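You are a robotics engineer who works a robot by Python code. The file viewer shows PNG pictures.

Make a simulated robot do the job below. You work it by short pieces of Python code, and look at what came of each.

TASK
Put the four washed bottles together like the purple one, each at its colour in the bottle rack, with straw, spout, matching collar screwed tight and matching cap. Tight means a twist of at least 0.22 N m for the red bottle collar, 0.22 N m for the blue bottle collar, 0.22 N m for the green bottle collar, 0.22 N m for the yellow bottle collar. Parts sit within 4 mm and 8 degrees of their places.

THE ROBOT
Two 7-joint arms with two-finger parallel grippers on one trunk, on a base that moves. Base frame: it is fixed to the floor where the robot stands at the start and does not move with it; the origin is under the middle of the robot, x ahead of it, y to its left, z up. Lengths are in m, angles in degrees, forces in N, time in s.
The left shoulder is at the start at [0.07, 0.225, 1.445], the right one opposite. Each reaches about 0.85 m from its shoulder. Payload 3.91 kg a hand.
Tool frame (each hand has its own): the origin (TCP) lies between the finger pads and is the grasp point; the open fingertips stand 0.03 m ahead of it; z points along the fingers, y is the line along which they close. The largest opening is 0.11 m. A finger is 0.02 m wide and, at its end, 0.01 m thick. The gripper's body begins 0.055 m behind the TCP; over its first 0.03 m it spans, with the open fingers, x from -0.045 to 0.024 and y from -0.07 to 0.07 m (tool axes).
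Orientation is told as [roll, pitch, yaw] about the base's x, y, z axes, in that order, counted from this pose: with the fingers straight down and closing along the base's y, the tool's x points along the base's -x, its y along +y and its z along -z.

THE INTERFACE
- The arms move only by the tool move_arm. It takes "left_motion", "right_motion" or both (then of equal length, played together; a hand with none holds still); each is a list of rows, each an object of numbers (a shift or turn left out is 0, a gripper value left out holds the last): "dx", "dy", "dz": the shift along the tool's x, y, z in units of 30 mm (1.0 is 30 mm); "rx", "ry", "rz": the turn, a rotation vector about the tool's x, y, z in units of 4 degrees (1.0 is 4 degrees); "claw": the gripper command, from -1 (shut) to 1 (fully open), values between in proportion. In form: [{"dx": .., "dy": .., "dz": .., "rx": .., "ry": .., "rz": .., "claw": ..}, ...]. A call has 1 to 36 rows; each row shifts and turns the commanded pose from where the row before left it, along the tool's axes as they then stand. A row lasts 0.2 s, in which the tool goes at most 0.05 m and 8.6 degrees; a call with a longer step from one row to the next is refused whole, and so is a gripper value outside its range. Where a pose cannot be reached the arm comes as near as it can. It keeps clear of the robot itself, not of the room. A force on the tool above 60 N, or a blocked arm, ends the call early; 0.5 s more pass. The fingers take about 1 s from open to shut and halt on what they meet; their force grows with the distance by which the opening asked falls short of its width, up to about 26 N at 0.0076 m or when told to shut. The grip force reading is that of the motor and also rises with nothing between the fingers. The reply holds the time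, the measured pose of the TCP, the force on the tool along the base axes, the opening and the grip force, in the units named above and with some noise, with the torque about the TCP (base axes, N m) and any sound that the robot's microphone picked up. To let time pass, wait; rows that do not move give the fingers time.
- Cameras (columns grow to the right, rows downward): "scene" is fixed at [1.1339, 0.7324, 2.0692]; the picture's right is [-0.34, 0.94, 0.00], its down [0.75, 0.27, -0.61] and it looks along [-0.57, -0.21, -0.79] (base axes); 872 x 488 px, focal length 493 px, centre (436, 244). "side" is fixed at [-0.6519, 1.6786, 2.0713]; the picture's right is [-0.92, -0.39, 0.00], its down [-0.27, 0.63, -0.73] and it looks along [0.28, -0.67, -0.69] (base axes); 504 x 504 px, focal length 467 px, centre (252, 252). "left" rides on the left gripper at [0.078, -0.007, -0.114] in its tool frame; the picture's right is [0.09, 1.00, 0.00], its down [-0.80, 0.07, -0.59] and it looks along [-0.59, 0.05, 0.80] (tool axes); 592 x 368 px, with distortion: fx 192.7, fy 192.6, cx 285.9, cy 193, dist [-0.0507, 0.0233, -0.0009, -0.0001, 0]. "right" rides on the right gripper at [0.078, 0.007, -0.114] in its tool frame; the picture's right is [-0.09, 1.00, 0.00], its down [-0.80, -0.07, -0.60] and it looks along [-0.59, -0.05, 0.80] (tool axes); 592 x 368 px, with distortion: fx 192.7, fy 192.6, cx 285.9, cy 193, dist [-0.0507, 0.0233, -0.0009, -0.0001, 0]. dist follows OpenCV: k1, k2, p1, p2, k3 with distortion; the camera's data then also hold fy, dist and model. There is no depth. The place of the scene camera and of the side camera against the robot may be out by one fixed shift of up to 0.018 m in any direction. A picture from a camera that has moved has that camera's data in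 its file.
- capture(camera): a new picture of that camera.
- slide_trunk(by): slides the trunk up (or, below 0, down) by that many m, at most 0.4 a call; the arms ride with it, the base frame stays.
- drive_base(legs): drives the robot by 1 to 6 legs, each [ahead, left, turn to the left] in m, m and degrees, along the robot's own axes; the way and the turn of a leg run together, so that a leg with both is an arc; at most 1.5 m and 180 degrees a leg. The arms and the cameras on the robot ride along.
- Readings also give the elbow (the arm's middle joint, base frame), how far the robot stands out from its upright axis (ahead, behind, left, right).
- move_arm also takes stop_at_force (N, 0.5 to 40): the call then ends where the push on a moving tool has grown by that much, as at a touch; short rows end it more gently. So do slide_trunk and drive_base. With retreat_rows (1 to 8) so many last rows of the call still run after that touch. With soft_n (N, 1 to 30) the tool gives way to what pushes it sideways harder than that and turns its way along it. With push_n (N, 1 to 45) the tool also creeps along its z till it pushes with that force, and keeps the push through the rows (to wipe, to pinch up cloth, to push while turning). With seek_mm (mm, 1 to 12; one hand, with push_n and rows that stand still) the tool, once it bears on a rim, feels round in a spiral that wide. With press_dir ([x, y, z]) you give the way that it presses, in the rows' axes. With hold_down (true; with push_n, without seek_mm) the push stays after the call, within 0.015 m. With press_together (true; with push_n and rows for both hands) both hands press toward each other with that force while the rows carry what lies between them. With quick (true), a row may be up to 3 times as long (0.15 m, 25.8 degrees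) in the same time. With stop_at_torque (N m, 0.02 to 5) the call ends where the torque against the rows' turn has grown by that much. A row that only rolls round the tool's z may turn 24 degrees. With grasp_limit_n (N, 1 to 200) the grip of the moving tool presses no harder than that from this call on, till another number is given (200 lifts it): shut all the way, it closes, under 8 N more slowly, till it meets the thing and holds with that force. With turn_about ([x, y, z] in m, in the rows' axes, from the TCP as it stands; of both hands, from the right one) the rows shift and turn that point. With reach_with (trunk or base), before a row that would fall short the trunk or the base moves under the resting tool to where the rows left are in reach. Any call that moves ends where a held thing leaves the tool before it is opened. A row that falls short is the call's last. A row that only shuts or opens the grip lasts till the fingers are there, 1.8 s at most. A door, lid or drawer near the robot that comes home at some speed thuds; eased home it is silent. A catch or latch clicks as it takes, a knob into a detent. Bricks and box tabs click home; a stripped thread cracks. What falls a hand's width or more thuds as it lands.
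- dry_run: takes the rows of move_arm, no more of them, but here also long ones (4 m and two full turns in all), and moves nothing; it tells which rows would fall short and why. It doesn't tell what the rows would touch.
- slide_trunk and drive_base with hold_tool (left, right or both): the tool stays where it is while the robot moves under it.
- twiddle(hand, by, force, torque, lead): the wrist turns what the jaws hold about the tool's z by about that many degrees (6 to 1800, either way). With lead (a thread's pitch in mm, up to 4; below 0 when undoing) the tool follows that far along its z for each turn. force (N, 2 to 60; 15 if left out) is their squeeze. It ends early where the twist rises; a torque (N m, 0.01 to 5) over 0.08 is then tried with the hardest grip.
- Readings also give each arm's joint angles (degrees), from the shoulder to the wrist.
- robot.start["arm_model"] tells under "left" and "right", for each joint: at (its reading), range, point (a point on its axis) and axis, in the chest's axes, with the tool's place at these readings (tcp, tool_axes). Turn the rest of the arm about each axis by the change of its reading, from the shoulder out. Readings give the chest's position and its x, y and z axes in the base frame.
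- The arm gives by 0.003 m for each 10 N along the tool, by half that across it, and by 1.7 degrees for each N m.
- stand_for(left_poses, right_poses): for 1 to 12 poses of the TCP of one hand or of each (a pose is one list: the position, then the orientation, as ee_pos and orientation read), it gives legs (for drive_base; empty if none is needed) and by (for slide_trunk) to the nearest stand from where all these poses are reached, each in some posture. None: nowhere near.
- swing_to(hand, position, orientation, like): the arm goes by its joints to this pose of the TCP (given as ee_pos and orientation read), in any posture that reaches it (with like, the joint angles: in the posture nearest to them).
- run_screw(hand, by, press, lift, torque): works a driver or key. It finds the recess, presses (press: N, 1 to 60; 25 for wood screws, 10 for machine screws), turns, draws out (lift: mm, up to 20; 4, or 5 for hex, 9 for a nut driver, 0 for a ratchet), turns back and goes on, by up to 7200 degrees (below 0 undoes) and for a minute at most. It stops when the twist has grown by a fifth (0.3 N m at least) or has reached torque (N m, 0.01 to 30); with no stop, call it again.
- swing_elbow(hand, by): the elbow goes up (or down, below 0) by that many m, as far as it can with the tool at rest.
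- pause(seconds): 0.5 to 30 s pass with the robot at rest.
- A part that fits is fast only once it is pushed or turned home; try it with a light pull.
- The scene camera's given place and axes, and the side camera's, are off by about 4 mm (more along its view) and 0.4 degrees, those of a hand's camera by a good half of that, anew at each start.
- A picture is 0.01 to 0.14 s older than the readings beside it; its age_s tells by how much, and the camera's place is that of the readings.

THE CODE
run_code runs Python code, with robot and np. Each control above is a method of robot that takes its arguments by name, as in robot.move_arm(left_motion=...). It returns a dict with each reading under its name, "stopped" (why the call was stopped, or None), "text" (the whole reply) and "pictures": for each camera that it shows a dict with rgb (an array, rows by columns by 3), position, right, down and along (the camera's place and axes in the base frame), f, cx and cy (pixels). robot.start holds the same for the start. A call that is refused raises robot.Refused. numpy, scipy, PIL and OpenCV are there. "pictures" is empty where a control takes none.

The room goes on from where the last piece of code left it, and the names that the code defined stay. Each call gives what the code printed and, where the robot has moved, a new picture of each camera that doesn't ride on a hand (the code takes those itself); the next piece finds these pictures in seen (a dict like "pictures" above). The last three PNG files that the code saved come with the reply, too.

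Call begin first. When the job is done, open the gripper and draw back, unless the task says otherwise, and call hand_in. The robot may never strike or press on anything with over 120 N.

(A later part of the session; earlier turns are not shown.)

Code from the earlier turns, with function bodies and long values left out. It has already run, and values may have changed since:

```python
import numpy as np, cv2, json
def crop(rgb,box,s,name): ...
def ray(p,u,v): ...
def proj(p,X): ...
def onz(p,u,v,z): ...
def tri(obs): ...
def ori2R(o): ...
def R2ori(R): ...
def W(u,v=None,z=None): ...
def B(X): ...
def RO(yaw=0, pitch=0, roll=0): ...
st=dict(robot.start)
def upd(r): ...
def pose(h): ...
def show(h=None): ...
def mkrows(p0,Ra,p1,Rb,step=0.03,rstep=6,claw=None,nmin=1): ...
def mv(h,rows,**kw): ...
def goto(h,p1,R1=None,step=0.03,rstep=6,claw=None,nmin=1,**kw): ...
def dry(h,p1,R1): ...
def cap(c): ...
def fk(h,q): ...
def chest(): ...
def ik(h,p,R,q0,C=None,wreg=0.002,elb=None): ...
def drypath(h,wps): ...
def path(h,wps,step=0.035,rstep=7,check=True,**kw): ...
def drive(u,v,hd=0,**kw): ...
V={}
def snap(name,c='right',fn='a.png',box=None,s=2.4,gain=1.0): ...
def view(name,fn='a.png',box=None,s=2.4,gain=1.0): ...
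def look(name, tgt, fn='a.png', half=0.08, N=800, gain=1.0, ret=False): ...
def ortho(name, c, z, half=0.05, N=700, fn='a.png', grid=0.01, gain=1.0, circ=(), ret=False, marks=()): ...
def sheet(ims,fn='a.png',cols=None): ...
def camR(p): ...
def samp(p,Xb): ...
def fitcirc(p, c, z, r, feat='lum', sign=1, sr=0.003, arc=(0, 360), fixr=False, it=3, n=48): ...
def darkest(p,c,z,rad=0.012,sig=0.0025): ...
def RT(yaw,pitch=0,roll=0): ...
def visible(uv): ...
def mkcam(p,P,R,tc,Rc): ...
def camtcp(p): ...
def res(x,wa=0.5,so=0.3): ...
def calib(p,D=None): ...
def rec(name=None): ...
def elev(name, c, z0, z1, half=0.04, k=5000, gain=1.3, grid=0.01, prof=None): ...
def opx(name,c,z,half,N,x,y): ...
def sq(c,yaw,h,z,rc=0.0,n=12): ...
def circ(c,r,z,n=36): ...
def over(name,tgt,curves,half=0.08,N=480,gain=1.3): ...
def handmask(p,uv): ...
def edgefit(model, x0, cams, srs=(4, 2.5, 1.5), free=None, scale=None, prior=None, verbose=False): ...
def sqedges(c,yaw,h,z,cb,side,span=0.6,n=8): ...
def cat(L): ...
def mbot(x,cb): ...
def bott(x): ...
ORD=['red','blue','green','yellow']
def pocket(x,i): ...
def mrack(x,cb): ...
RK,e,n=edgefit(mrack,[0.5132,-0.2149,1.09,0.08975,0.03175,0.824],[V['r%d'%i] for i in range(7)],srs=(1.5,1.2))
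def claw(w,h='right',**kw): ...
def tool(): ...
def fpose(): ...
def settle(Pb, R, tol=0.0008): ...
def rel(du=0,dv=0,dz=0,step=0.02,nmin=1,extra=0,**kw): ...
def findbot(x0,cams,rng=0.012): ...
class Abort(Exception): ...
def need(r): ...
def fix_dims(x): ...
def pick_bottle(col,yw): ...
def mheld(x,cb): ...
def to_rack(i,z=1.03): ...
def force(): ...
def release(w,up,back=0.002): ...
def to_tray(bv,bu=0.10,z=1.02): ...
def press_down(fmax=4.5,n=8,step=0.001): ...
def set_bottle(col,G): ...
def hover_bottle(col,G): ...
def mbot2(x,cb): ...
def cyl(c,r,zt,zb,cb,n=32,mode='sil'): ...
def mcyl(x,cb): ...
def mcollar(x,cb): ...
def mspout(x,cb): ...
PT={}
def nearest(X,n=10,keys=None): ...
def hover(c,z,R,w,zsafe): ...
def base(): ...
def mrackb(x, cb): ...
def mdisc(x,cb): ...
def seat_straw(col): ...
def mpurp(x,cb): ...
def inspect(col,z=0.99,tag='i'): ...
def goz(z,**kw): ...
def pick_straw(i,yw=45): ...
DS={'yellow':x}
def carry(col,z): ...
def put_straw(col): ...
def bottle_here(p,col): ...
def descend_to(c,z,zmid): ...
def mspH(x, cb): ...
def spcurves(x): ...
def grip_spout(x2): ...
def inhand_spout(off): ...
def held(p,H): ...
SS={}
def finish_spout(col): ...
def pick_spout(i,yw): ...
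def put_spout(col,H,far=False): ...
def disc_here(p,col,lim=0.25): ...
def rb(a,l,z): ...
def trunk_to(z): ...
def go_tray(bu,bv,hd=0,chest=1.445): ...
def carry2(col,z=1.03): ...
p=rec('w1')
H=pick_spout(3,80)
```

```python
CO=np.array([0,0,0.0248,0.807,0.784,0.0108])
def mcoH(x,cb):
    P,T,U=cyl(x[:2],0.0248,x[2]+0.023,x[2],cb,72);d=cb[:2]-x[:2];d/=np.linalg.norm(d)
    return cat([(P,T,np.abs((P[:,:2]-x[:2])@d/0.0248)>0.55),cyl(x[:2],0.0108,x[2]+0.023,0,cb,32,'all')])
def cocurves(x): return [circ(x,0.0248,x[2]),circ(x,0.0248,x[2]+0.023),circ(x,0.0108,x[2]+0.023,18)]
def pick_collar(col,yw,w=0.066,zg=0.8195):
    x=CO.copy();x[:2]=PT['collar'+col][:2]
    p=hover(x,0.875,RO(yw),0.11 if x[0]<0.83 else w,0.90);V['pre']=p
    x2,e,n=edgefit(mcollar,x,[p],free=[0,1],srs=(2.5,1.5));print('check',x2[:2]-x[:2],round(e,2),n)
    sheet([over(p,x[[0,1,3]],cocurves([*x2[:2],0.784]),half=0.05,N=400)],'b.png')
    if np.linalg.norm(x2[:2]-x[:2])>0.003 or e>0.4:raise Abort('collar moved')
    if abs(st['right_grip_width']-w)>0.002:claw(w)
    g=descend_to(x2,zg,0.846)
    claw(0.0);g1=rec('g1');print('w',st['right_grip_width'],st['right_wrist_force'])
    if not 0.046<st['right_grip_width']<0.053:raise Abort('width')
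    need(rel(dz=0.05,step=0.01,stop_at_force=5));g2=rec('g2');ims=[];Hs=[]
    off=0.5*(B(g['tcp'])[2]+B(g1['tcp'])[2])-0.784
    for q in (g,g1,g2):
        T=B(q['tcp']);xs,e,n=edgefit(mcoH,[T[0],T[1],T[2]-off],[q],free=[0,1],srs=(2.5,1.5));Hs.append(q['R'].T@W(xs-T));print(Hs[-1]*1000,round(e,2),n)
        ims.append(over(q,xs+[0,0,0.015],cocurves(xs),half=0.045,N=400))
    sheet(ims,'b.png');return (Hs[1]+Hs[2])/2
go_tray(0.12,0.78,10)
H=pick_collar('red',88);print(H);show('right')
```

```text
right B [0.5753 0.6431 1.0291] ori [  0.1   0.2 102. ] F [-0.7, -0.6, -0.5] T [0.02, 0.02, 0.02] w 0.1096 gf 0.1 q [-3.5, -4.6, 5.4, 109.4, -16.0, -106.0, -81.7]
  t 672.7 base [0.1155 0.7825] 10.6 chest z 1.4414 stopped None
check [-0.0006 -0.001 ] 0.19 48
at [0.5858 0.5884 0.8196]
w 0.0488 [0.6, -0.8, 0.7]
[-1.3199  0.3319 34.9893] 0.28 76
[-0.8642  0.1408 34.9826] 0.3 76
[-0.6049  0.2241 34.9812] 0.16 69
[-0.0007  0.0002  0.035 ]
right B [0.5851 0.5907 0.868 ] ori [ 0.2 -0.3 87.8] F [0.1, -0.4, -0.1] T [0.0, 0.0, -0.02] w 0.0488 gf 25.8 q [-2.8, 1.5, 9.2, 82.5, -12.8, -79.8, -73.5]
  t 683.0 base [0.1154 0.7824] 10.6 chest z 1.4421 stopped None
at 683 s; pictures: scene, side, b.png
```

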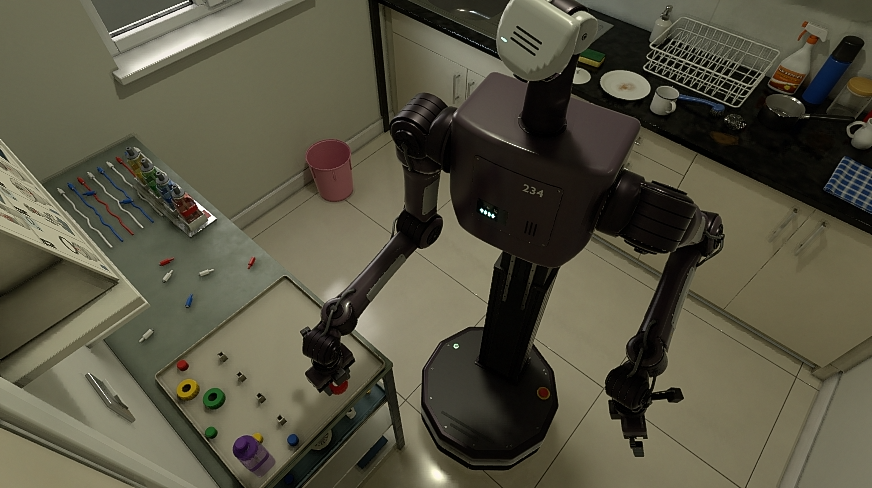

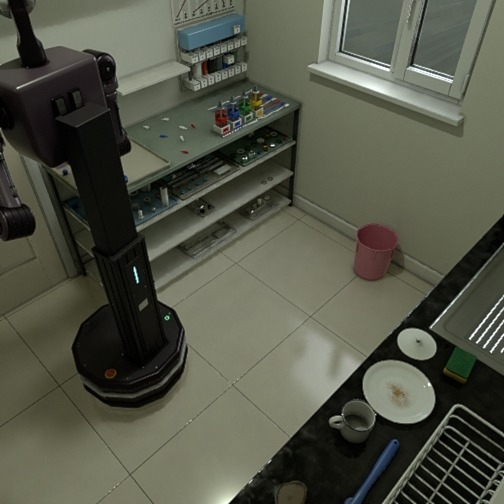

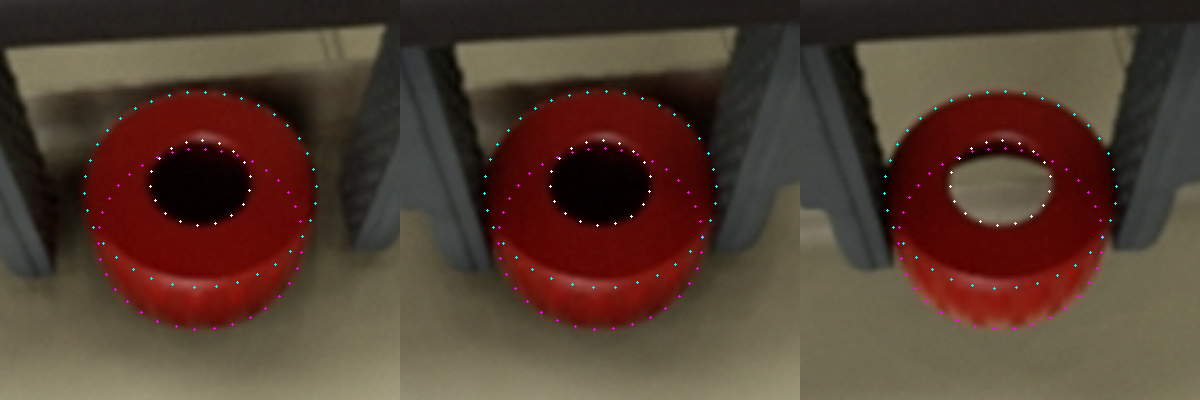

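```python
YS=150
def axis(col): return 0.5*(pocket(RK,ORD.index(col))+0.5*(DS[col][:2]+SS[col][:2]))
def mspF(x,cb,lim=0.0):
    P,T,U=cyl(x[:2],0.0197,0.9292,0.923,cb,72);d=cb[:2]-x[:2];d/=np.linalg.norm(d)
    return P,T,((P[:,:2]-x[:2])@d/0.0197>lim)
def hover_collar(col,H):
    c=carry2(col,1.04);c=axis(col);R=RO(YS)
    path('right',[(W(*c,1.045),R)]);p=settle((*c,1.045),R);V['h0']=p;h=held(p,H)
    xs,e,n=edgefit(mspF,c,[p],srs=(2.5,1.5));print('spout',xs-c,round(e,2),n,'held',h[:2]-c)
    T=B(p['tcp']);xc,e,n=edgefit(mcoH,h,[p],free=[0,1],srs=(2,1.5));print('collar now',xc-h,round(e,2))
    xr=bottle_here(p,col);
    sheet([over(p,(*c,0.95),[circ(xs,0.0197,0.923),circ(xs,0.0042,0.9587,12)]+cocurves(h)[:1],half=0.05,N=450)]);show('right')
    return c,h,xs
col='red';c,h,xs=hover_collar(col,H)
```

```text
spout [-0.0003  0.0017] 0.52 35 held [-0.0004  0.0007]
collar now [-0.0004  0.0002  0.    ] 0.45
 rack [ 0.0007 -0.0001] 0.28 116
right B [ 0.5136 -0.2135  1.0454] ori [ -0.1  -0.1 149.6] F [-0.5, 0.0, -0.6] T [-0.02, 0.01, 0.0] w 0.0488 gf 27.0 q [2.9, -9.8, 12.4, 106.2, -31.1, -109.6, -131.3]
  t 695.8 base [0.068  0.0049] 0.8 chest z 1.4416 stopped None
at 696 s; pictures: scene, side, a.png
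```

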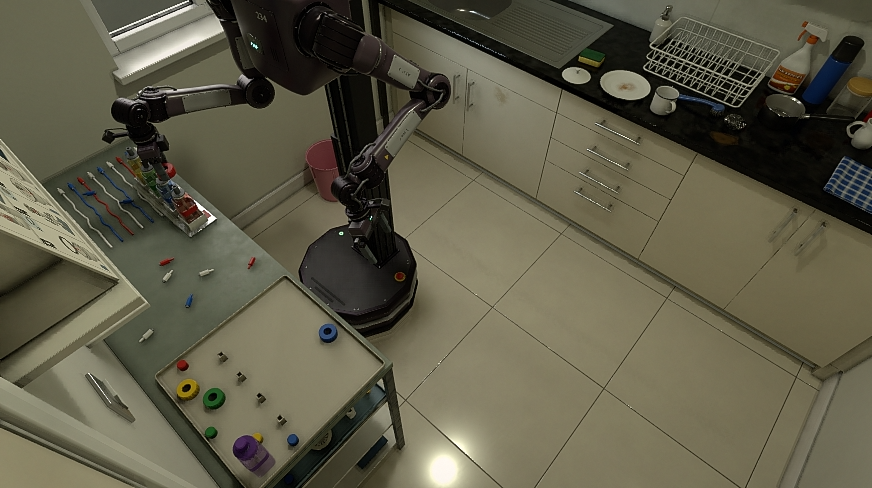

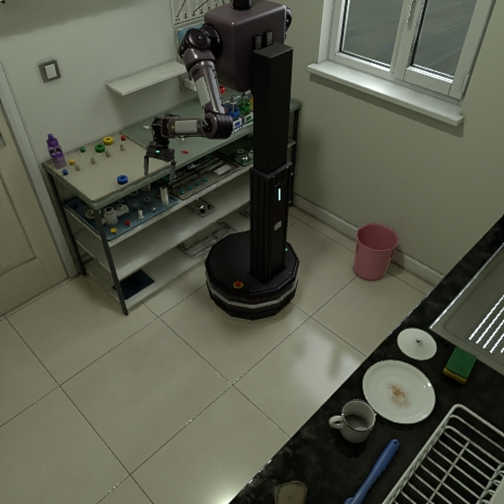

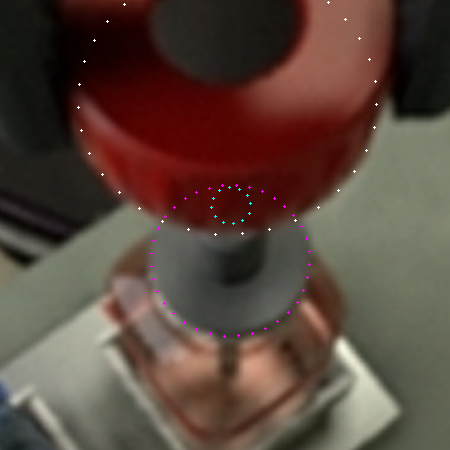

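```python
def nipple_in_hole(col,H):
    p=rec('h1');h=held(p,H);c=axis(col)
    xc,e,n=edgefit(mcoH,h,[p],free=[0,1],srs=(2,1.5))
    cb,r,e2=fitcirc(p,darkest(p,h,0.9587,0.004,0.002),0.9587,0.0042,lambda c:c.mean(-1),1,0.0015)
    xr=bottle_here(p,col)
    print(' held',h,'collarfit-held',xc[:2]-h[:2],'bore-held',cb-h[:2],round(r,4),round(e2,2),'rack-held',xr-h[:2])
    sheet([over(p,(*c,0.95),[circ(cb,0.0042,0.9587,12),circ(h,0.0108,h[2]+0.023,18),circ(h,0.0248,h[2])],half=0.04,N=450)])
    return h,xc,cb,xr
d=(c+[0.0003,0.0003])-h[:2]
need(rel(du=d[0],dv=d[1],dz=0.9345-h[2],step=0.01,stop_at_force=2))
h,xc,cb,xr=nipple_in_hole(col,H);show('right')
```

```text
rack [ 0.0001 -0.0004] 0.23 122
 held [ 0.5128 -0.2145  0.9323] collarfit-held [-0.0004  0.0002] bore-held [-0.0001  0.0007] 0.0045 0.03 rack-held [ 0.     -0.0005]
right B [ 0.5142 -0.2143  0.9671] ori [ -0.1  -0.1 149.6] F [0.2, -0.8, -0.7] T [0.02, 0.03, 0.01] w 0.0488 gf 25.8 q [0.5, -3.5, 9.1, 95.5, -31.6, -96.4, -126.5]
  t 699.3 base [0.068  0.0049] 0.8 chest z 1.4416 stopped None
at 699 s; pictures: scene, side, a.png
```

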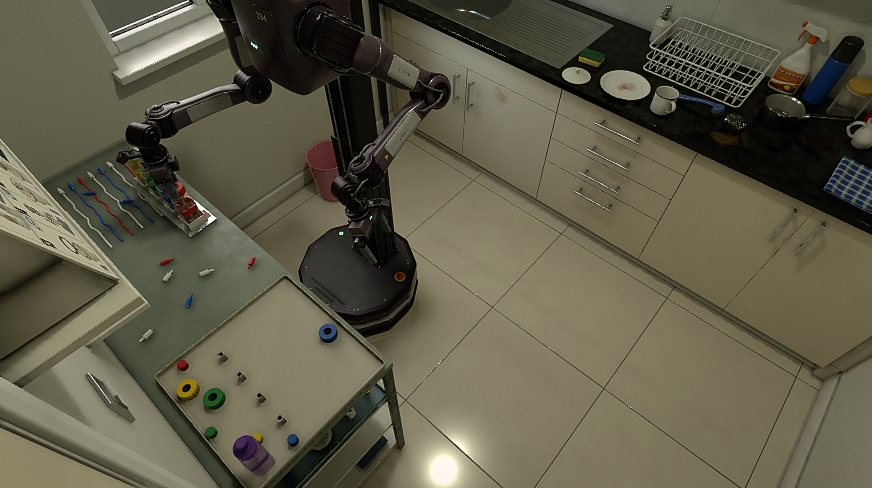

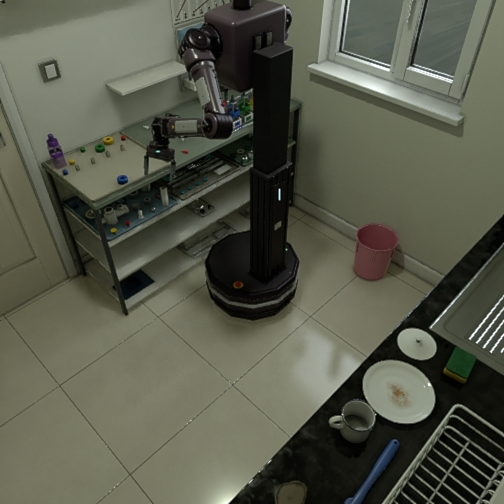

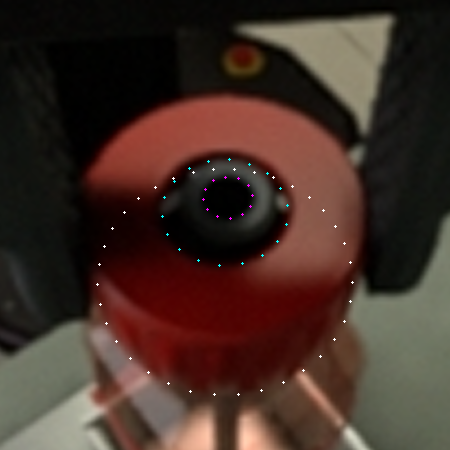

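```python
r=rel(dz=-0.024,step=0.001,stop_at_force=3);p=rec('h2');print(held(p,H));show('right');print(force())
sheet([over(p,(*c,0.93),[circ(c,0.0042,0.9587,12)],half=0.045,N=400)])
```

```text
STOP: stopped in row 20 (right hand): the force on the tool changed by as much as was asked; the commanded pose now lies on the row's line, as far along as the tool got
[ 0.5137 -0.2138  0.9151]
right B [ 0.5148 -0.2133  0.95  ] ori [ -0.1  -0.1 149.6] F [-0.3, -0.5, -0.9] T [-0.08, 0.02, -0.02] w 0.0488 gf 26.0 q [0.3, -1.9, 7.9, 92.9, -31.4, -93.4, -125.3]
  t 703.9 base [0.068  0.0049] 0.8 chest z 1.4416 stopped stopped in row 20 (right hand): the force on the tool changed by as much as was asked; the commanded pose now lies on the row's line, as far along as the tool got
(array([ 0.2227, -0.0197, -0.4   ]), array([ 0.0223, -0.002 , -0.03  ]))
at 704 s; pictures: scene, side, a.png
```

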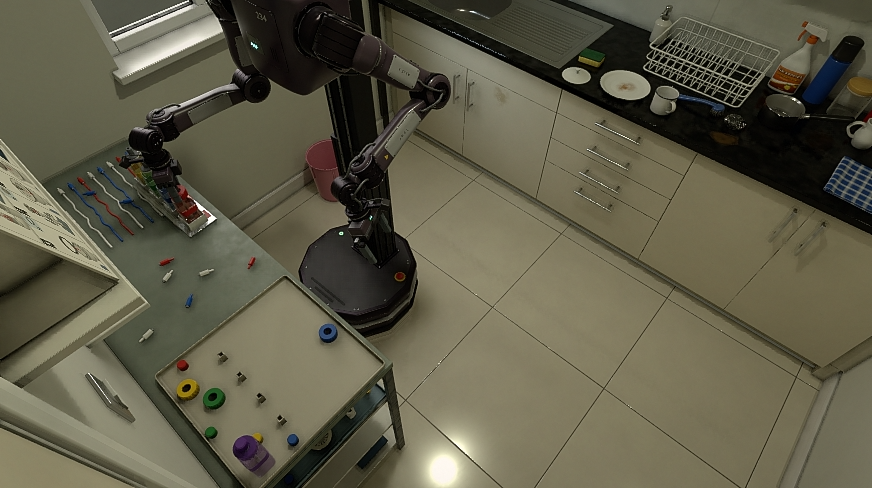

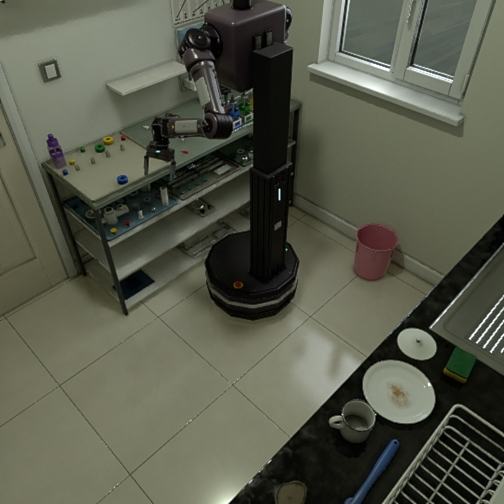

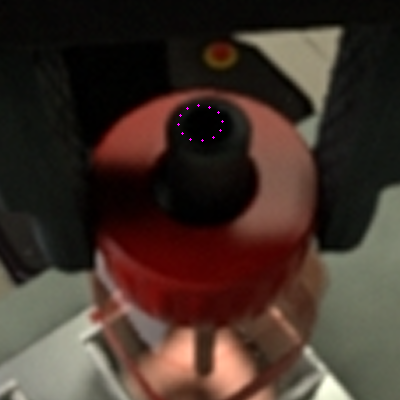

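```python
def turn(deg,rate=7.5,push=4,tq=0.15,Hc=None):
    n=max(1,int(np.ceil(abs(deg)/rate)));kw={}
    if push:kw['push_n']=push
    if tq:kw['stop_at_torque']=tq
    if Hc is not None:kw['turn_about']=[float(Hc[0]),float(Hc[1]-0.0003),0.0]
    r=mv('right',[dict(rz=deg/n/4)]*n+[dict(rz=0)]*2,**kw)
    P,o=tool();print(' yaw %.1f'%o[2],P,'F',np.round(B(st['right_wrist_force']),1),'T',np.round(B(st['right_torque']),3),'q7',st['right_joint angles'][6],'w',st['right_grip_width'],[l for l in r['text'].split('\n') if 'sound' in l or 'heard' in l])
    return r
for k in range(3):
    r=turn(45,Hc=H)
    if r['stopped']:break
print(r['text'])
```

```text
yaw 104.8 [ 0.5114 -0.2158  0.9497] F [-0.6 -1.5  4.3] T [-0.083  0.129  0.04 ] q7 -95.2 w 0.0488 []
 yaw 59.9 [ 0.5124 -0.2142  0.9499] F [-1.3 -1.7  3.6] T [0.041 0.059 0.04 ] q7 -65.2 w 0.0488 []
 yaw 15.1 [ 0.5121 -0.2142  0.9495] F [-0.3 -0.6  3.8] T [-0.03  -0.033  0.04 ] q7 -35.4 w 0.0488 []
time_s: 709.8
left_ee_pos: [0.3673, 0.2805, 0.9421]
left_orientation: [1.6, 21.4, -85.9]
left_wrist_force: [0.0, 0.1, -0.2]
left_mean force: [-0.18, 0.13, 0.25]
left_torque: [0.0, 0.01, 0.01]
left_grip_width: 0.11
left_gripper_force: 0.1
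left_joint angles: [-50.2, 17.8, 12.3, 121.5, -9.1, -81.2, -52.7]
left_elbow: [0.0494, 0.3288, 1.2425]
right_ee_pos: [0.398, -0.387, 0.9495]
right_orientation: [0.0, -0.1, -6.4]
right_wrist_force: [-0.5, -0.4, 3.8]
right_mean force: [-0.59, -0.32, 3.4]
right_torque: [-0.04, -0.02, 0.04]
right_grip_width: 0.0488
right_gripper_force: 26.2
right_joint angles: [-0.3, 1.5, -6.3, 93.3, 27.5, -93.0, -35.4]
right_elbow: [0.0649, -0.2662, 1.1411]
right joints allow a turn about the tool's z of: [250.0, -220.0]
trunk travel left (down, up): [-0.937, 0.003]
robot x, y, heading: [0.0651, -0.0204, -20.7]
stands out: [0.491, 0.265, 0.432, 0.286]
chest position: [0.0642, -0.019, 1.4416]
chest axes: [[0.9358, -0.3524, -0.0011], [0.3524, 0.9358, -0.0007], [0.0013, 0.0002, 1.0]]
at 710 s; pictures: scene, side
```

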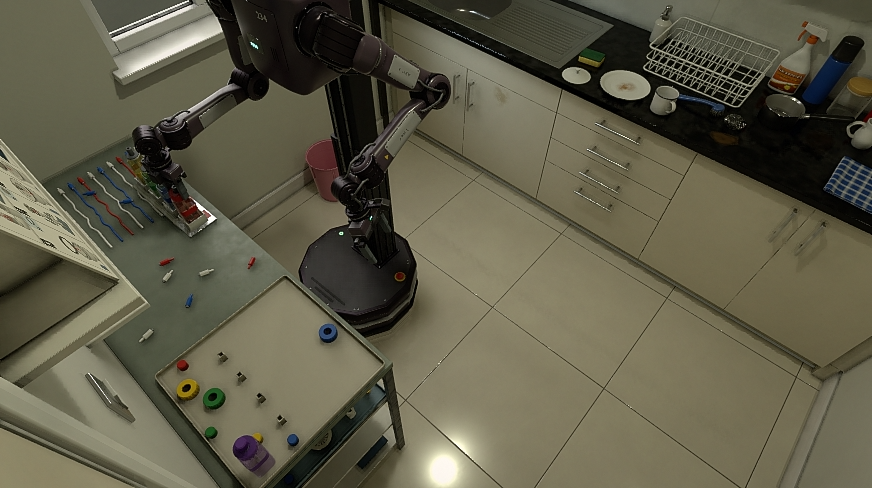

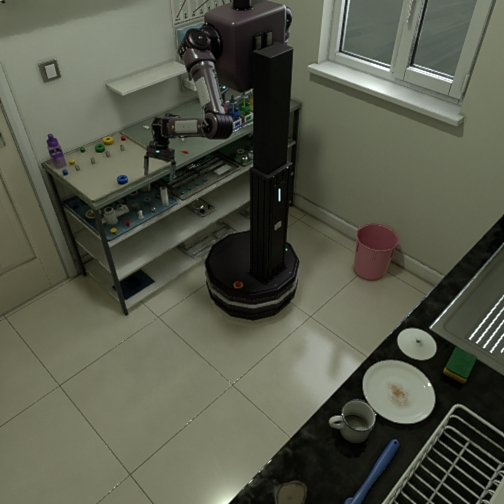

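```python
for k in range(4):
    r=turn(45,Hc=H)
    if r['stopped']:break
print([l for l in r['text'].split('\n') if 'allow' in l]);show('right')
p=rec('h3');print(held(p,H));sheet([V[k]['rgb'][90:240,210:360].repeat(3,0).repeat(3,1) for k in('h2','h3')])
```

```text
yaw -30.2 [ 0.5129 -0.214   0.9489] F [-0.8 -1.3  3.8] T [-0.135  0.097  0.04 ] q7 -5.7 w 0.0488 []
 yaw -75.3 [ 0.5131 -0.2119  0.9477] F [-2.1 -1.6  3.1] T [-0.072  0.047  0.03 ] q7 22.5 w 0.0488 []
 yaw -120.2 [ 0.5137 -0.2122  0.9472] F [-2.2 -1.   3.9] T [0.017 0.039 0.06 ] q7 51.2 w 0.0488 []
 yaw -165.3 [ 0.5138 -0.2137  0.9475] F [ 1.1 -1.4  4.8] T [-0.017 -0.039  0.04 ] q7 95.7 w 0.0488 []
["right joints allow a turn about the tool's z of: [70.0, -360.0]"]
right B [ 0.5138 -0.2137  0.9475] ori [   0.3    0.4 -165.3] F [0.5, -1.7, 4.8] T [-0.03, -0.03, 0.04] w 0.0488 gf 26.2 q [10.0, 1.1, -15.0, 81.4, 85.1, -93.5, 95.7]
  t 717.3 base [0.068  0.0049] 0.8 chest z 1.4417 stopped None
[ 0.5137 -0.2149  0.9125]
at 717 s; pictures: scene, side, a.png
```

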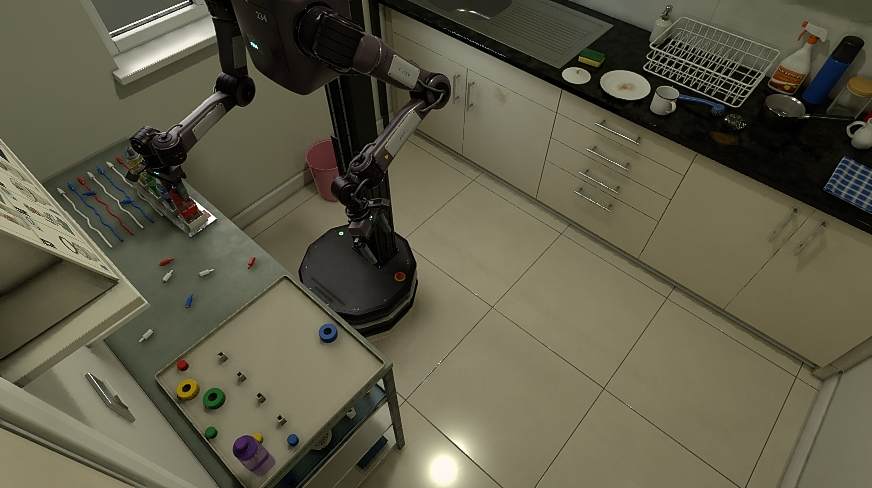

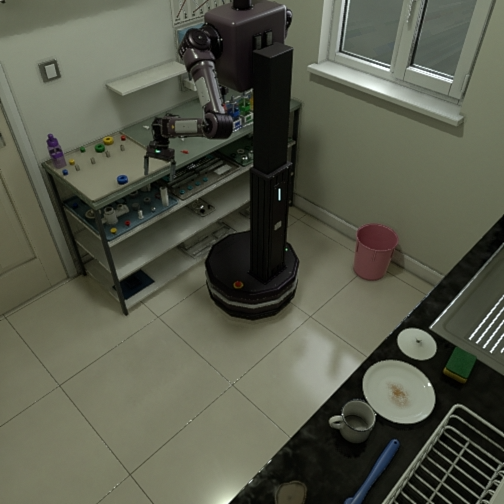

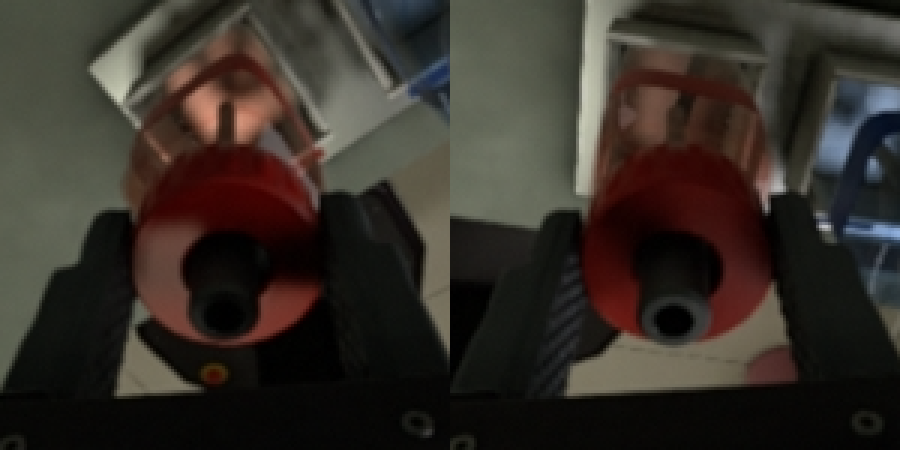

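```python
def regrip(col,back,zc):
    rel(dz=0.0012);claw(0.066)
    n=int(np.ceil(back/15));need(mv('right',[dict(rz=-back/n/4)]*n+[dict(rz=0)]))
    p=rec('rg');T=B(p['tcp']);c=axis(col);yaw=tool()[1][2]
    xc,e,n=edgefit(mcoH,[*c,zc],[p],free=[0,1],srs=(2.5,1.5));print(' collar',xc[:2]-c,round(e,2),'tcp',T-[*c,0],yaw)
    tgt=0.5*(xc[:2]+c)-B(p['R']@[0,0.0003,0])[:2]
    if np.linalg.norm(tgt-T[:2])>0.005:raise Abort('regrip')
    mv('right',mkrows(p['tcp'],p['R'],W(*tgt,zc+0.0345),RO(yaw)))
    claw(0.0);P,o=tool();print(' regripped',P,o,st['right_grip_width'],np.round(B(st['right_wrist_force']),1),st['right_joint angles'])
regrip(col,315,0.9125)
H0=np.array([0,0.0003,0.0345])
for k in range(7):
    r=turn(40,rate=5,tq=0.12,Hc=H0)
    if r['stopped'] or B(st['right_torque'])[2]>0.12:break
```

```text
collar [-0.0006 -0.0004] 0.39 tcp [0.0015 0.0003 0.9476] 150.19999999999996
 regripped [ 0.512  -0.2127  0.9483] [ -0.1  -0.2 150.2] 0.0489 [-0.9 -0.1 -0.6] [6.0, -2.2, 14.2, 86.1, -67.2, -93.7, -95.9]
 yaw 110.2 [ 0.5134 -0.2137  0.9466] F [-0.5 -0.7  3.8] T [-0.045  0.004  0.04 ] q7 -71.2 w 0.0489 []
 yaw 69.9 [ 0.514  -0.214   0.9462] F [ 1.4 -0.9  5.1] T [-0.044 -0.297 -0.01 ] q7 -46.0 w 0.0489 []
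 yaw 29.9 [ 0.5129 -0.2135  0.9447] F [ 1.1 -1.3  4.4] T [-0.201 -0.144 -0.01 ] q7 -20.2 w 0.0489 []
 yaw -10.0 [ 0.5128 -0.2134  0.9445] F [ 2.2 -3.2  3.6] T [-0.255 -0.144  0.07 ] q7 5.7 w 0.0489 []
 yaw -50.2 [ 0.5128 -0.2153  0.9447] F [ 0.8 -3.4  3.5] T [-0.29  -0.028  0.04 ] q7 30.8 w 0.0487 []
 yaw -90.0 [ 0.5114 -0.2132  0.9444] F [ 0.6 -2.8  5. ] T [-0.137  0.021 -0.01 ] q7 55.8 w 0.0487 []
 yaw -130.2 [ 0.5114 -0.2132  0.9441] F [ 0.  -2.6  1.8] T [-0.103 -0.148  0.01 ] q7 79.7 w 0.0487 []
at 741 s; pictures: scene, side
```

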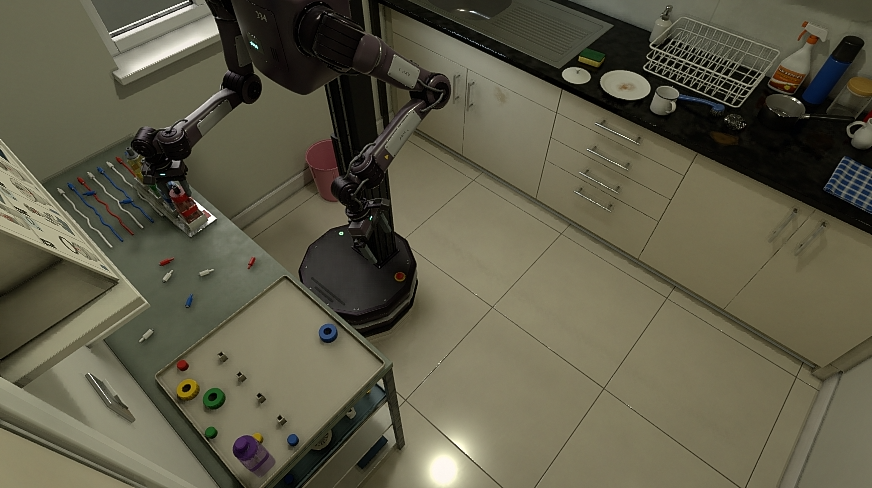

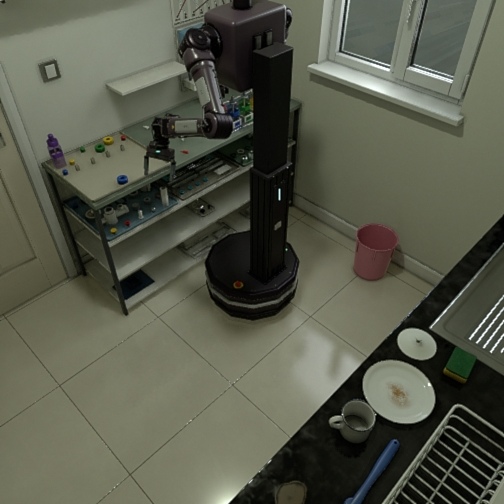

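```python
p=rec('h4');sheet([V[k]['rgb'][90:240,210:360].repeat(3,0).repeat(3,1) for k in('h3','rg','h4')])
for k in range(4):
    r=turn(16,rate=4,tq=0.12,Hc=H0)
    if r['stopped'] or B(st['right_torque'])[2]>0.12:break
print([l for l in r['text'].split('\n') if 'allow' in l]);show('right')
```

```text
yaw -146.1 [ 0.5114 -0.2132  0.9439] F [ 1.  -1.8  1.9] T [-0.149 -0.166 -0.01 ] q7 88.8 w 0.0487 []
 yaw -162.2 [ 0.5133 -0.2129  0.9445] F [-0.5 -0.5  4.2] T [-0.054 -0.054  0.   ] q7 97.6 w 0.0487 []
 yaw -178.0 [ 0.5135 -0.2124  0.9444] F [ 0.2 -2.2  2.2] T [-0.103 -0.094  0.02 ] q7 107.6 w 0.0487 []
 yaw 166.1 [ 0.5136 -0.2128  0.9442] F [-0.9 -1.3  4.6] T [-0.041 -0.059  0.03 ] q7 123.3 w 0.0487 []
["right joints allow a turn about the tool's z of: [40.0, -360.0]"]
right B [ 0.5136 -0.2128  0.9442] ori [  0.2   0.  166.1] F [-1.3, -0.9, 4.6] T [-0.06, -0.04, 0.03] w 0.0487 gf 26.4 q [9.9, -0.2, -13.5, 80.6, 84.7, -92.1, 123.3]
  t 746.8 base [0.068  0.0049] 0.8 chest z 1.4419 stopped None
at 747 s; pictures: scene, side, a.png
```

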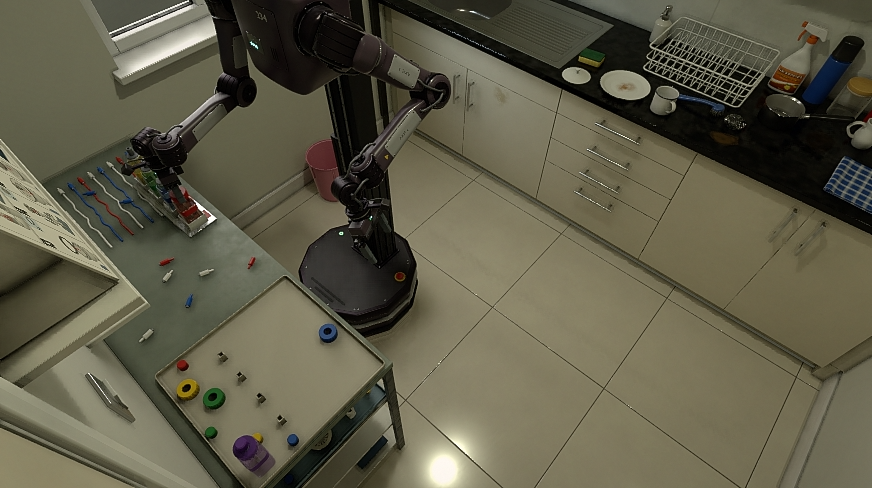

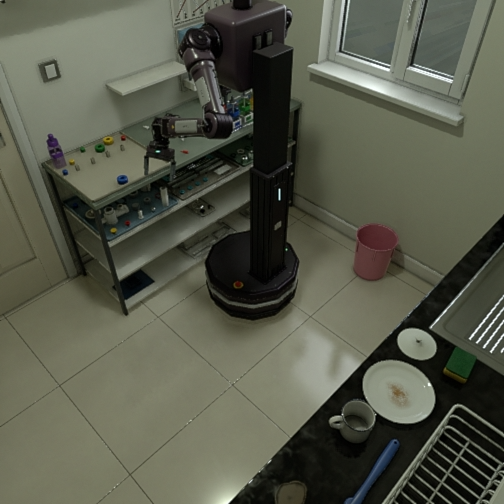

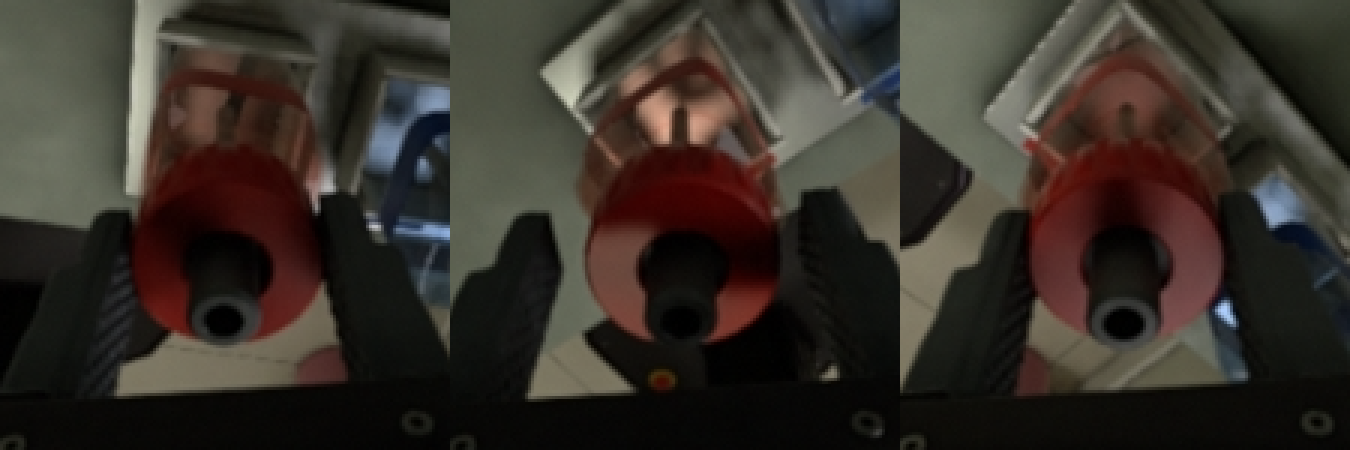

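```python
def borepx(p):
    T=B(p['tcp']);z=0.9587;c0=darkest(p,T,z,0.006,0.002)
    cb,r,e2=fitcirc(p,c0,z,0.0042,lambda c:c.mean(-1),1,0.0015);return proj(p,W(*cb,z))[0],r
def holefit(p,zoff):
    T=B(p['tcp']);cb=B(p['position']);a=np.degrees(np.arctan2(cb[1]-T[1],cb[0]-T[0]))
    c,r,e=fitcirc(p,T,T[2]-zoff,0.0108,'red',1,0.002,(a-70,a+70),fixr=True);return proj(p,W(*c,T[2]-zoff))[0]
pa=rec('h5');rel(dz=0.0055,step=0.002);pb=rec('h6');print(force())
for k in('h1','h2','h3','rg','h4','h5','h6'):print(k,B(V[k]['tcp']),borepx(V[k]),holefit(V[k],0.012))
sheet([V[k]['rgb'][80:240,205:365].repeat(4,0).repeat(4,1) for k in('h5','h6')])
```

```text
(array([ 0.7246,  0.0705, -0.5   ]), array([-0.0431, -0.0815,  0.05  ]))
h1 [ 0.5136 -0.2147  0.9673] (array([284.3373, 181.7879]), np.float64(0.004472936492167676)) [286.0573 179.0343]
h2 [ 0.5145 -0.2141  0.9501] (array([284.1261, 195.2742]), np.float64(0.0046971688501100395)) [285.9403 178.789 ]
h3 [ 0.5141 -0.2145  0.9474] (array([284.1799, 196.6895]), np.float64(0.0044176764885252495)) [284.5275 178.9021]
rg [ 0.5141 -0.214   0.9476] (array([286.5778, 197.055 ]), np.float64(0.004539489706348791)) [287.5704 178.6027]
h4 [ 0.512  -0.2136  0.9441] (array([284.1604, 197.7113]), np.float64(0.004447183204371537)) [284.6607 177.2301]
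h5 [ 0.5133 -0.2135  0.9441] (array([284.5029, 198.5905]), np.float64(0.004512806586780131)) [285.2391 177.1635]
h6 [ 0.5116 -0.2126  0.9466] (array([284.5777, 198.812 ]), np.float64(0.004595531268775114)) [284.9005 177.0849]
at 748 s; pictures: scene, side, a.png
```

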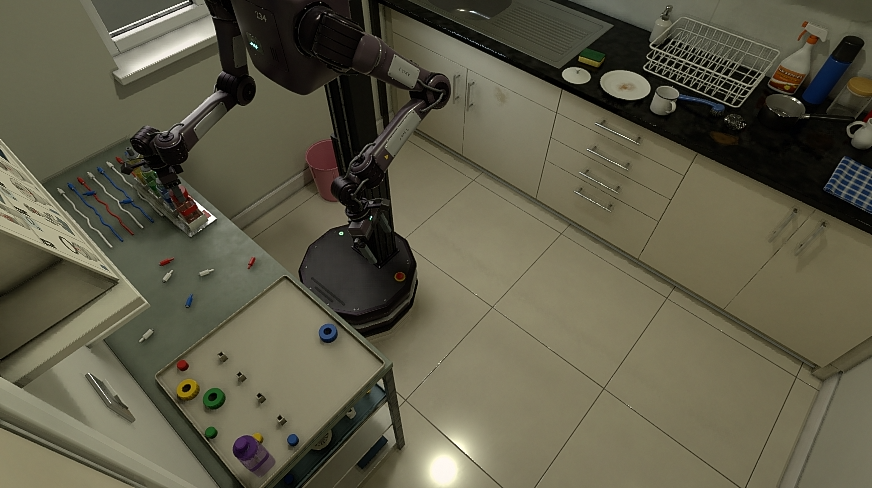

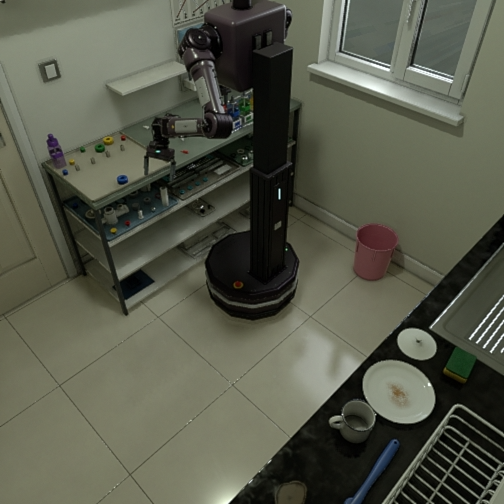

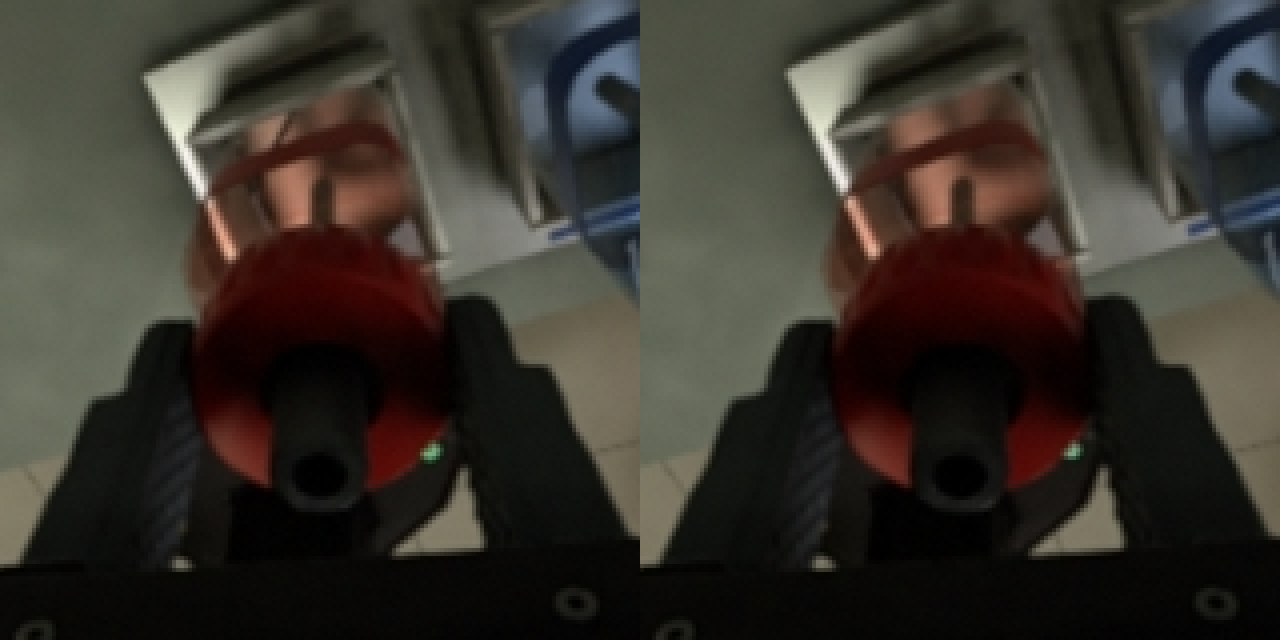

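```python
rel(dz=-0.008,step=0.001,stop_at_force=2.5)
def regrip(col,back,zc,up=0.0012):
    if up:rel(dz=up)
    claw(0.066)
    n=int(np.ceil(back/15));need(mv('right',[dict(rz=-back/n/4)]*n+[dict(rz=0)]))
    p=rec('rg');T=B(p['tcp']);c=axis(col);yaw=tool()[1][2]
    xc,e,n=edgefit(mcoH,[*c,zc],[p],free=[0,1],srs=(2.5,1.5));print(' collar',xc[:2]-c,round(e,2),'tcp',T-[*c,0],yaw)
    tgt=0.5*(xc[:2]+c)-B(p['R']@[0,0.0003,0])[:2]
    if np.linalg.norm(tgt-T[:2])>0.005:raise Abort('regrip')
    mv('right',mkrows(p['tcp'],p['R'],W(*tgt,zc+0.0345),RO(yaw)))
    claw(0.0);P,o=tool();print(' regripped',P,o,st['right_grip_width'],np.round(B(st['right_wrist_force']),1),st['right_joint angles'])
regrip(col,270,0.9095,0)
for k in range(10):
    r=turn(20,rate=4,tq=0.12,Hc=H0)
    if r['stopped'] or B(st['right_torque'])[2]>0.12:break
```

```text
STOP: stopped in row 6 (right hand): the force on the tool changed by as much as was asked; the commanded pose now lies on the row's line, as far along as the tool got
 collar [0.0007 0.001 ] 0.28 tcp [0.0005 0.0007 0.9441] 76.19999999999999
 regripped [ 0.5127 -0.2131  0.9441] [ 0.4  0.2 76. ] 0.0488 [-0.4  0.1  0.1] [3.4, -1.5, 11.0, 88.3, -52.4, -92.7, -33.6]
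 yaw 56.1 [ 0.5126 -0.2143  0.943 ] F [ 1.1 -1.3  6.6] T [-0.061  0.073  0.03 ] q7 -21.5 w 0.0488 []
 yaw 36.1 [ 0.513  -0.2142  0.9429] F [ 1.1 -1.9  3.5] T [-0.036 -0.046  0.08 ] q7 -9.3 w 0.0488 []
 yaw 16.3 [ 0.5128 -0.2143  0.9428] F [ 2.4 -1.1  3.4] T [ 0.048 -0.013  0.09 ] q7 3.0 w 0.0488 []
STOP: stopped in row 3 (right hand): the torque grew by the amount asked; the commanded pose is now the measured one
 yaw 9.4 [ 0.5134 -0.2137  0.943 ] F [0.6 0.3 1.6] T [ 0.119  0.025 -0.05 ] q7 7.2 w 0.0488 []
at 763 s; pictures: scene, side
```

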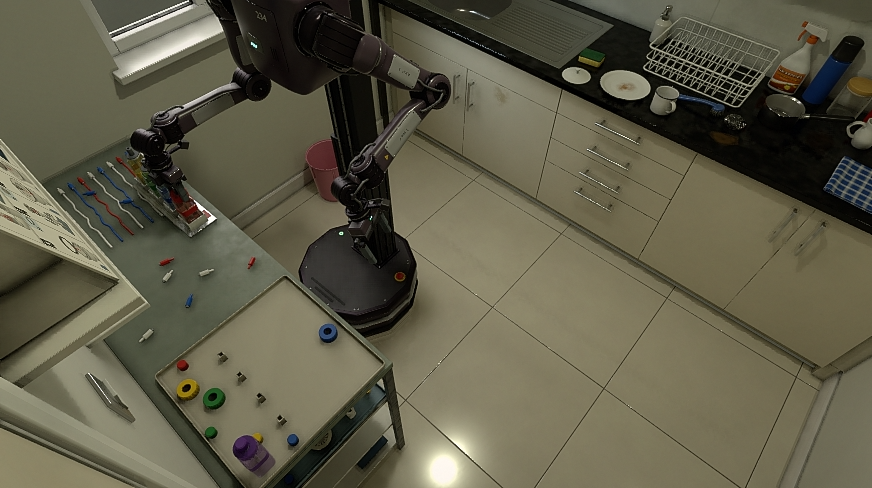

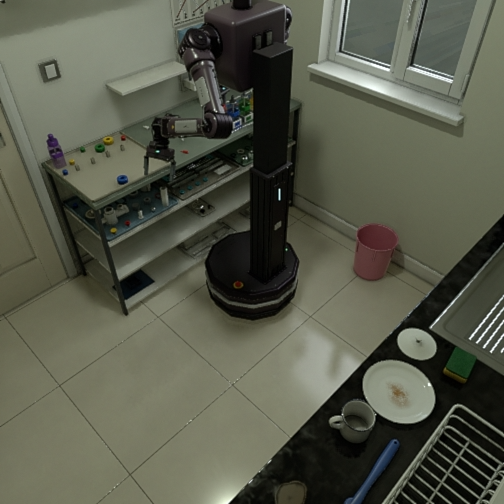

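```python
def tz(n=3):
    L=[]
    for i in range(n):
        upd(robot.pause(seconds=0.5));L.append(st['right_torque'][2])
    return np.mean(L),L
def tighten(goal=0.33,step=0.7,nmax=30):
    for k in range(nmax):
        r=mv('right',[dict(rz=step/4),dict(rz=0)]);t=st['right_torque'][2];snd=[l for l in r['text'].split('\n') if 'sound' in l or 'heard' in l]
        if t>goal-0.06:
            m,L=tz(3);print('  yaw %.1f'%tool()[1][2],t,round(m,3),L,np.round(B(st['right_wrist_force']),1),snd)
            if m>=goal:return m
        else:print('  yaw %.1f'%tool()[1][2],t,np.round(B(st['right_wrist_force']),1),snd)
    return None
print(tz());print(tighten(0.30,0.7,10))
```

```text
(np.float64(-0.02666666666666667), [-0.01, -0.03, -0.04])
  yaw 8.8 -0.02 [ 0.5 -0.9  1.2] []
  yaw 7.8 0.0 [0.  0.2 1.4] []
  yaw 7.4 0.09 [-0.1 -0.2  0.9] []
  yaw 7.1 0.16 [-0.9 -2.1  0.1] []
  yaw 6.1 0.17 [-0.3 -0.3 -0.1] []
  yaw 5.4 0.16 [-0.8 -1.2  1.2] []
  yaw 4.7 0.17 [ 0.8 -1.2 -0.5] []
  yaw 3.9 0.22 [ 1.4 -1.3 -0.3] []
  yaw 3.6 0.18 [ 1.  -1.7  0.6] []
  yaw 2.7 0.2 [-0.2 -2.   1.9] []
None
at 770 s; pictures: scene, side
```

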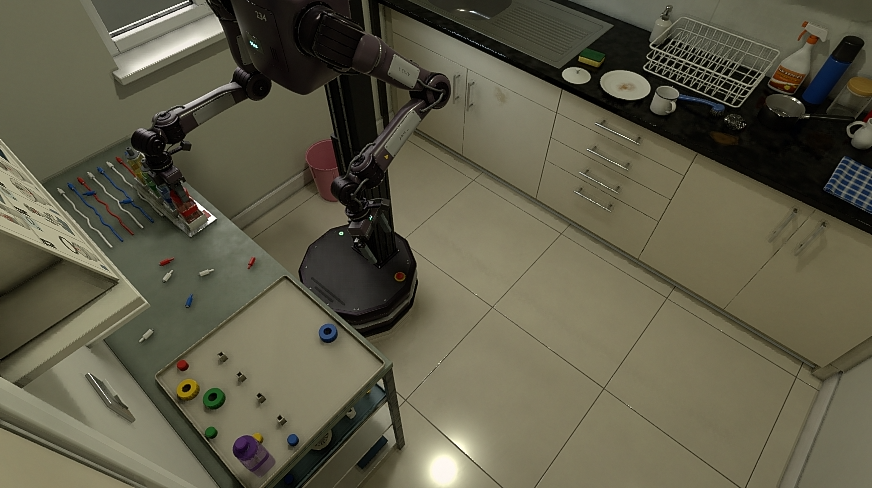

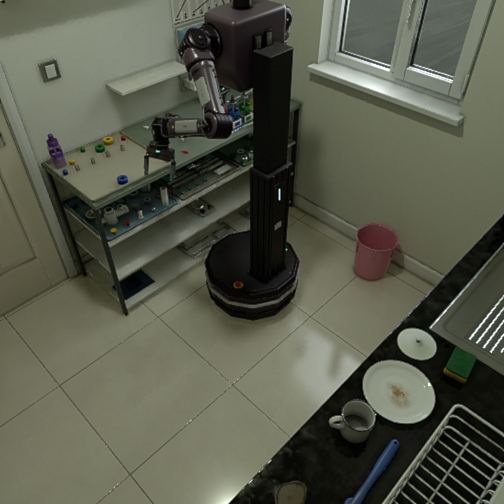

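```python
print(tighten(0.32,1.5,14));p=rec('h7');print(borepx(p),holefit(p,0.012),B(p['tcp']))
```

```text
yaw 1.1 0.16 [ 0.1 -1.4 -1.1] []
  yaw -0.6 0.29 0.113 [0.17, 0.1, 0.07] [-0.2 -0.4  0.9] []
  yaw -1.8 0.16 [-0.5  0.7  0.6] []
  yaw -3.6 0.29 0.113 [0.14, 0.12, 0.08] [-0.4 -0.5  1.4] []
  yaw -5.0 0.27 0.143 [0.18, 0.16, 0.09] [ 0.4 -0.9  1.4] []
  yaw -6.5 0.35 0.15 [0.18, 0.13, 0.14] [ 1.5 -1.3  2. ] []
  yaw -8.0 0.38 0.157 [0.2, 0.14, 0.13] [ 1.4 -1.7  2.2] []
  yaw -9.4 0.32 0.167 [0.2, 0.15, 0.15] [ 0.8 -0.   2.3] []
  yaw -10.9 0.42 0.18 [0.23, 0.15, 0.16] [ 0.5 -0.9  2. ] []
  yaw -12.4 0.48 0.187 [0.25, 0.19, 0.12] [-0.3 -0.6  0.8] []
  yaw -13.9 0.48 0.223 [0.27, 0.19, 0.21] [ 0.6 -2.4  2.1] []
  yaw -15.3 0.5 0.213 [0.26, 0.21, 0.17] [ 0.2 -0.   1.9] []
  yaw -17.0 0.42 0.213 [0.27, 0.18, 0.19] [ 1.5 -1.9  1.2] []
  yaw -18.4 0.57 0.237 [0.32, 0.22, 0.17] [-0.1 -0.8  0.7] []
None
(array([285.5628, 200.8759]), np.float64(0.005695746083464035)) [284.9475 177.6819] [ 0.5133 -0.2137  0.9429]
at 796 s; pictures: scene, side
```

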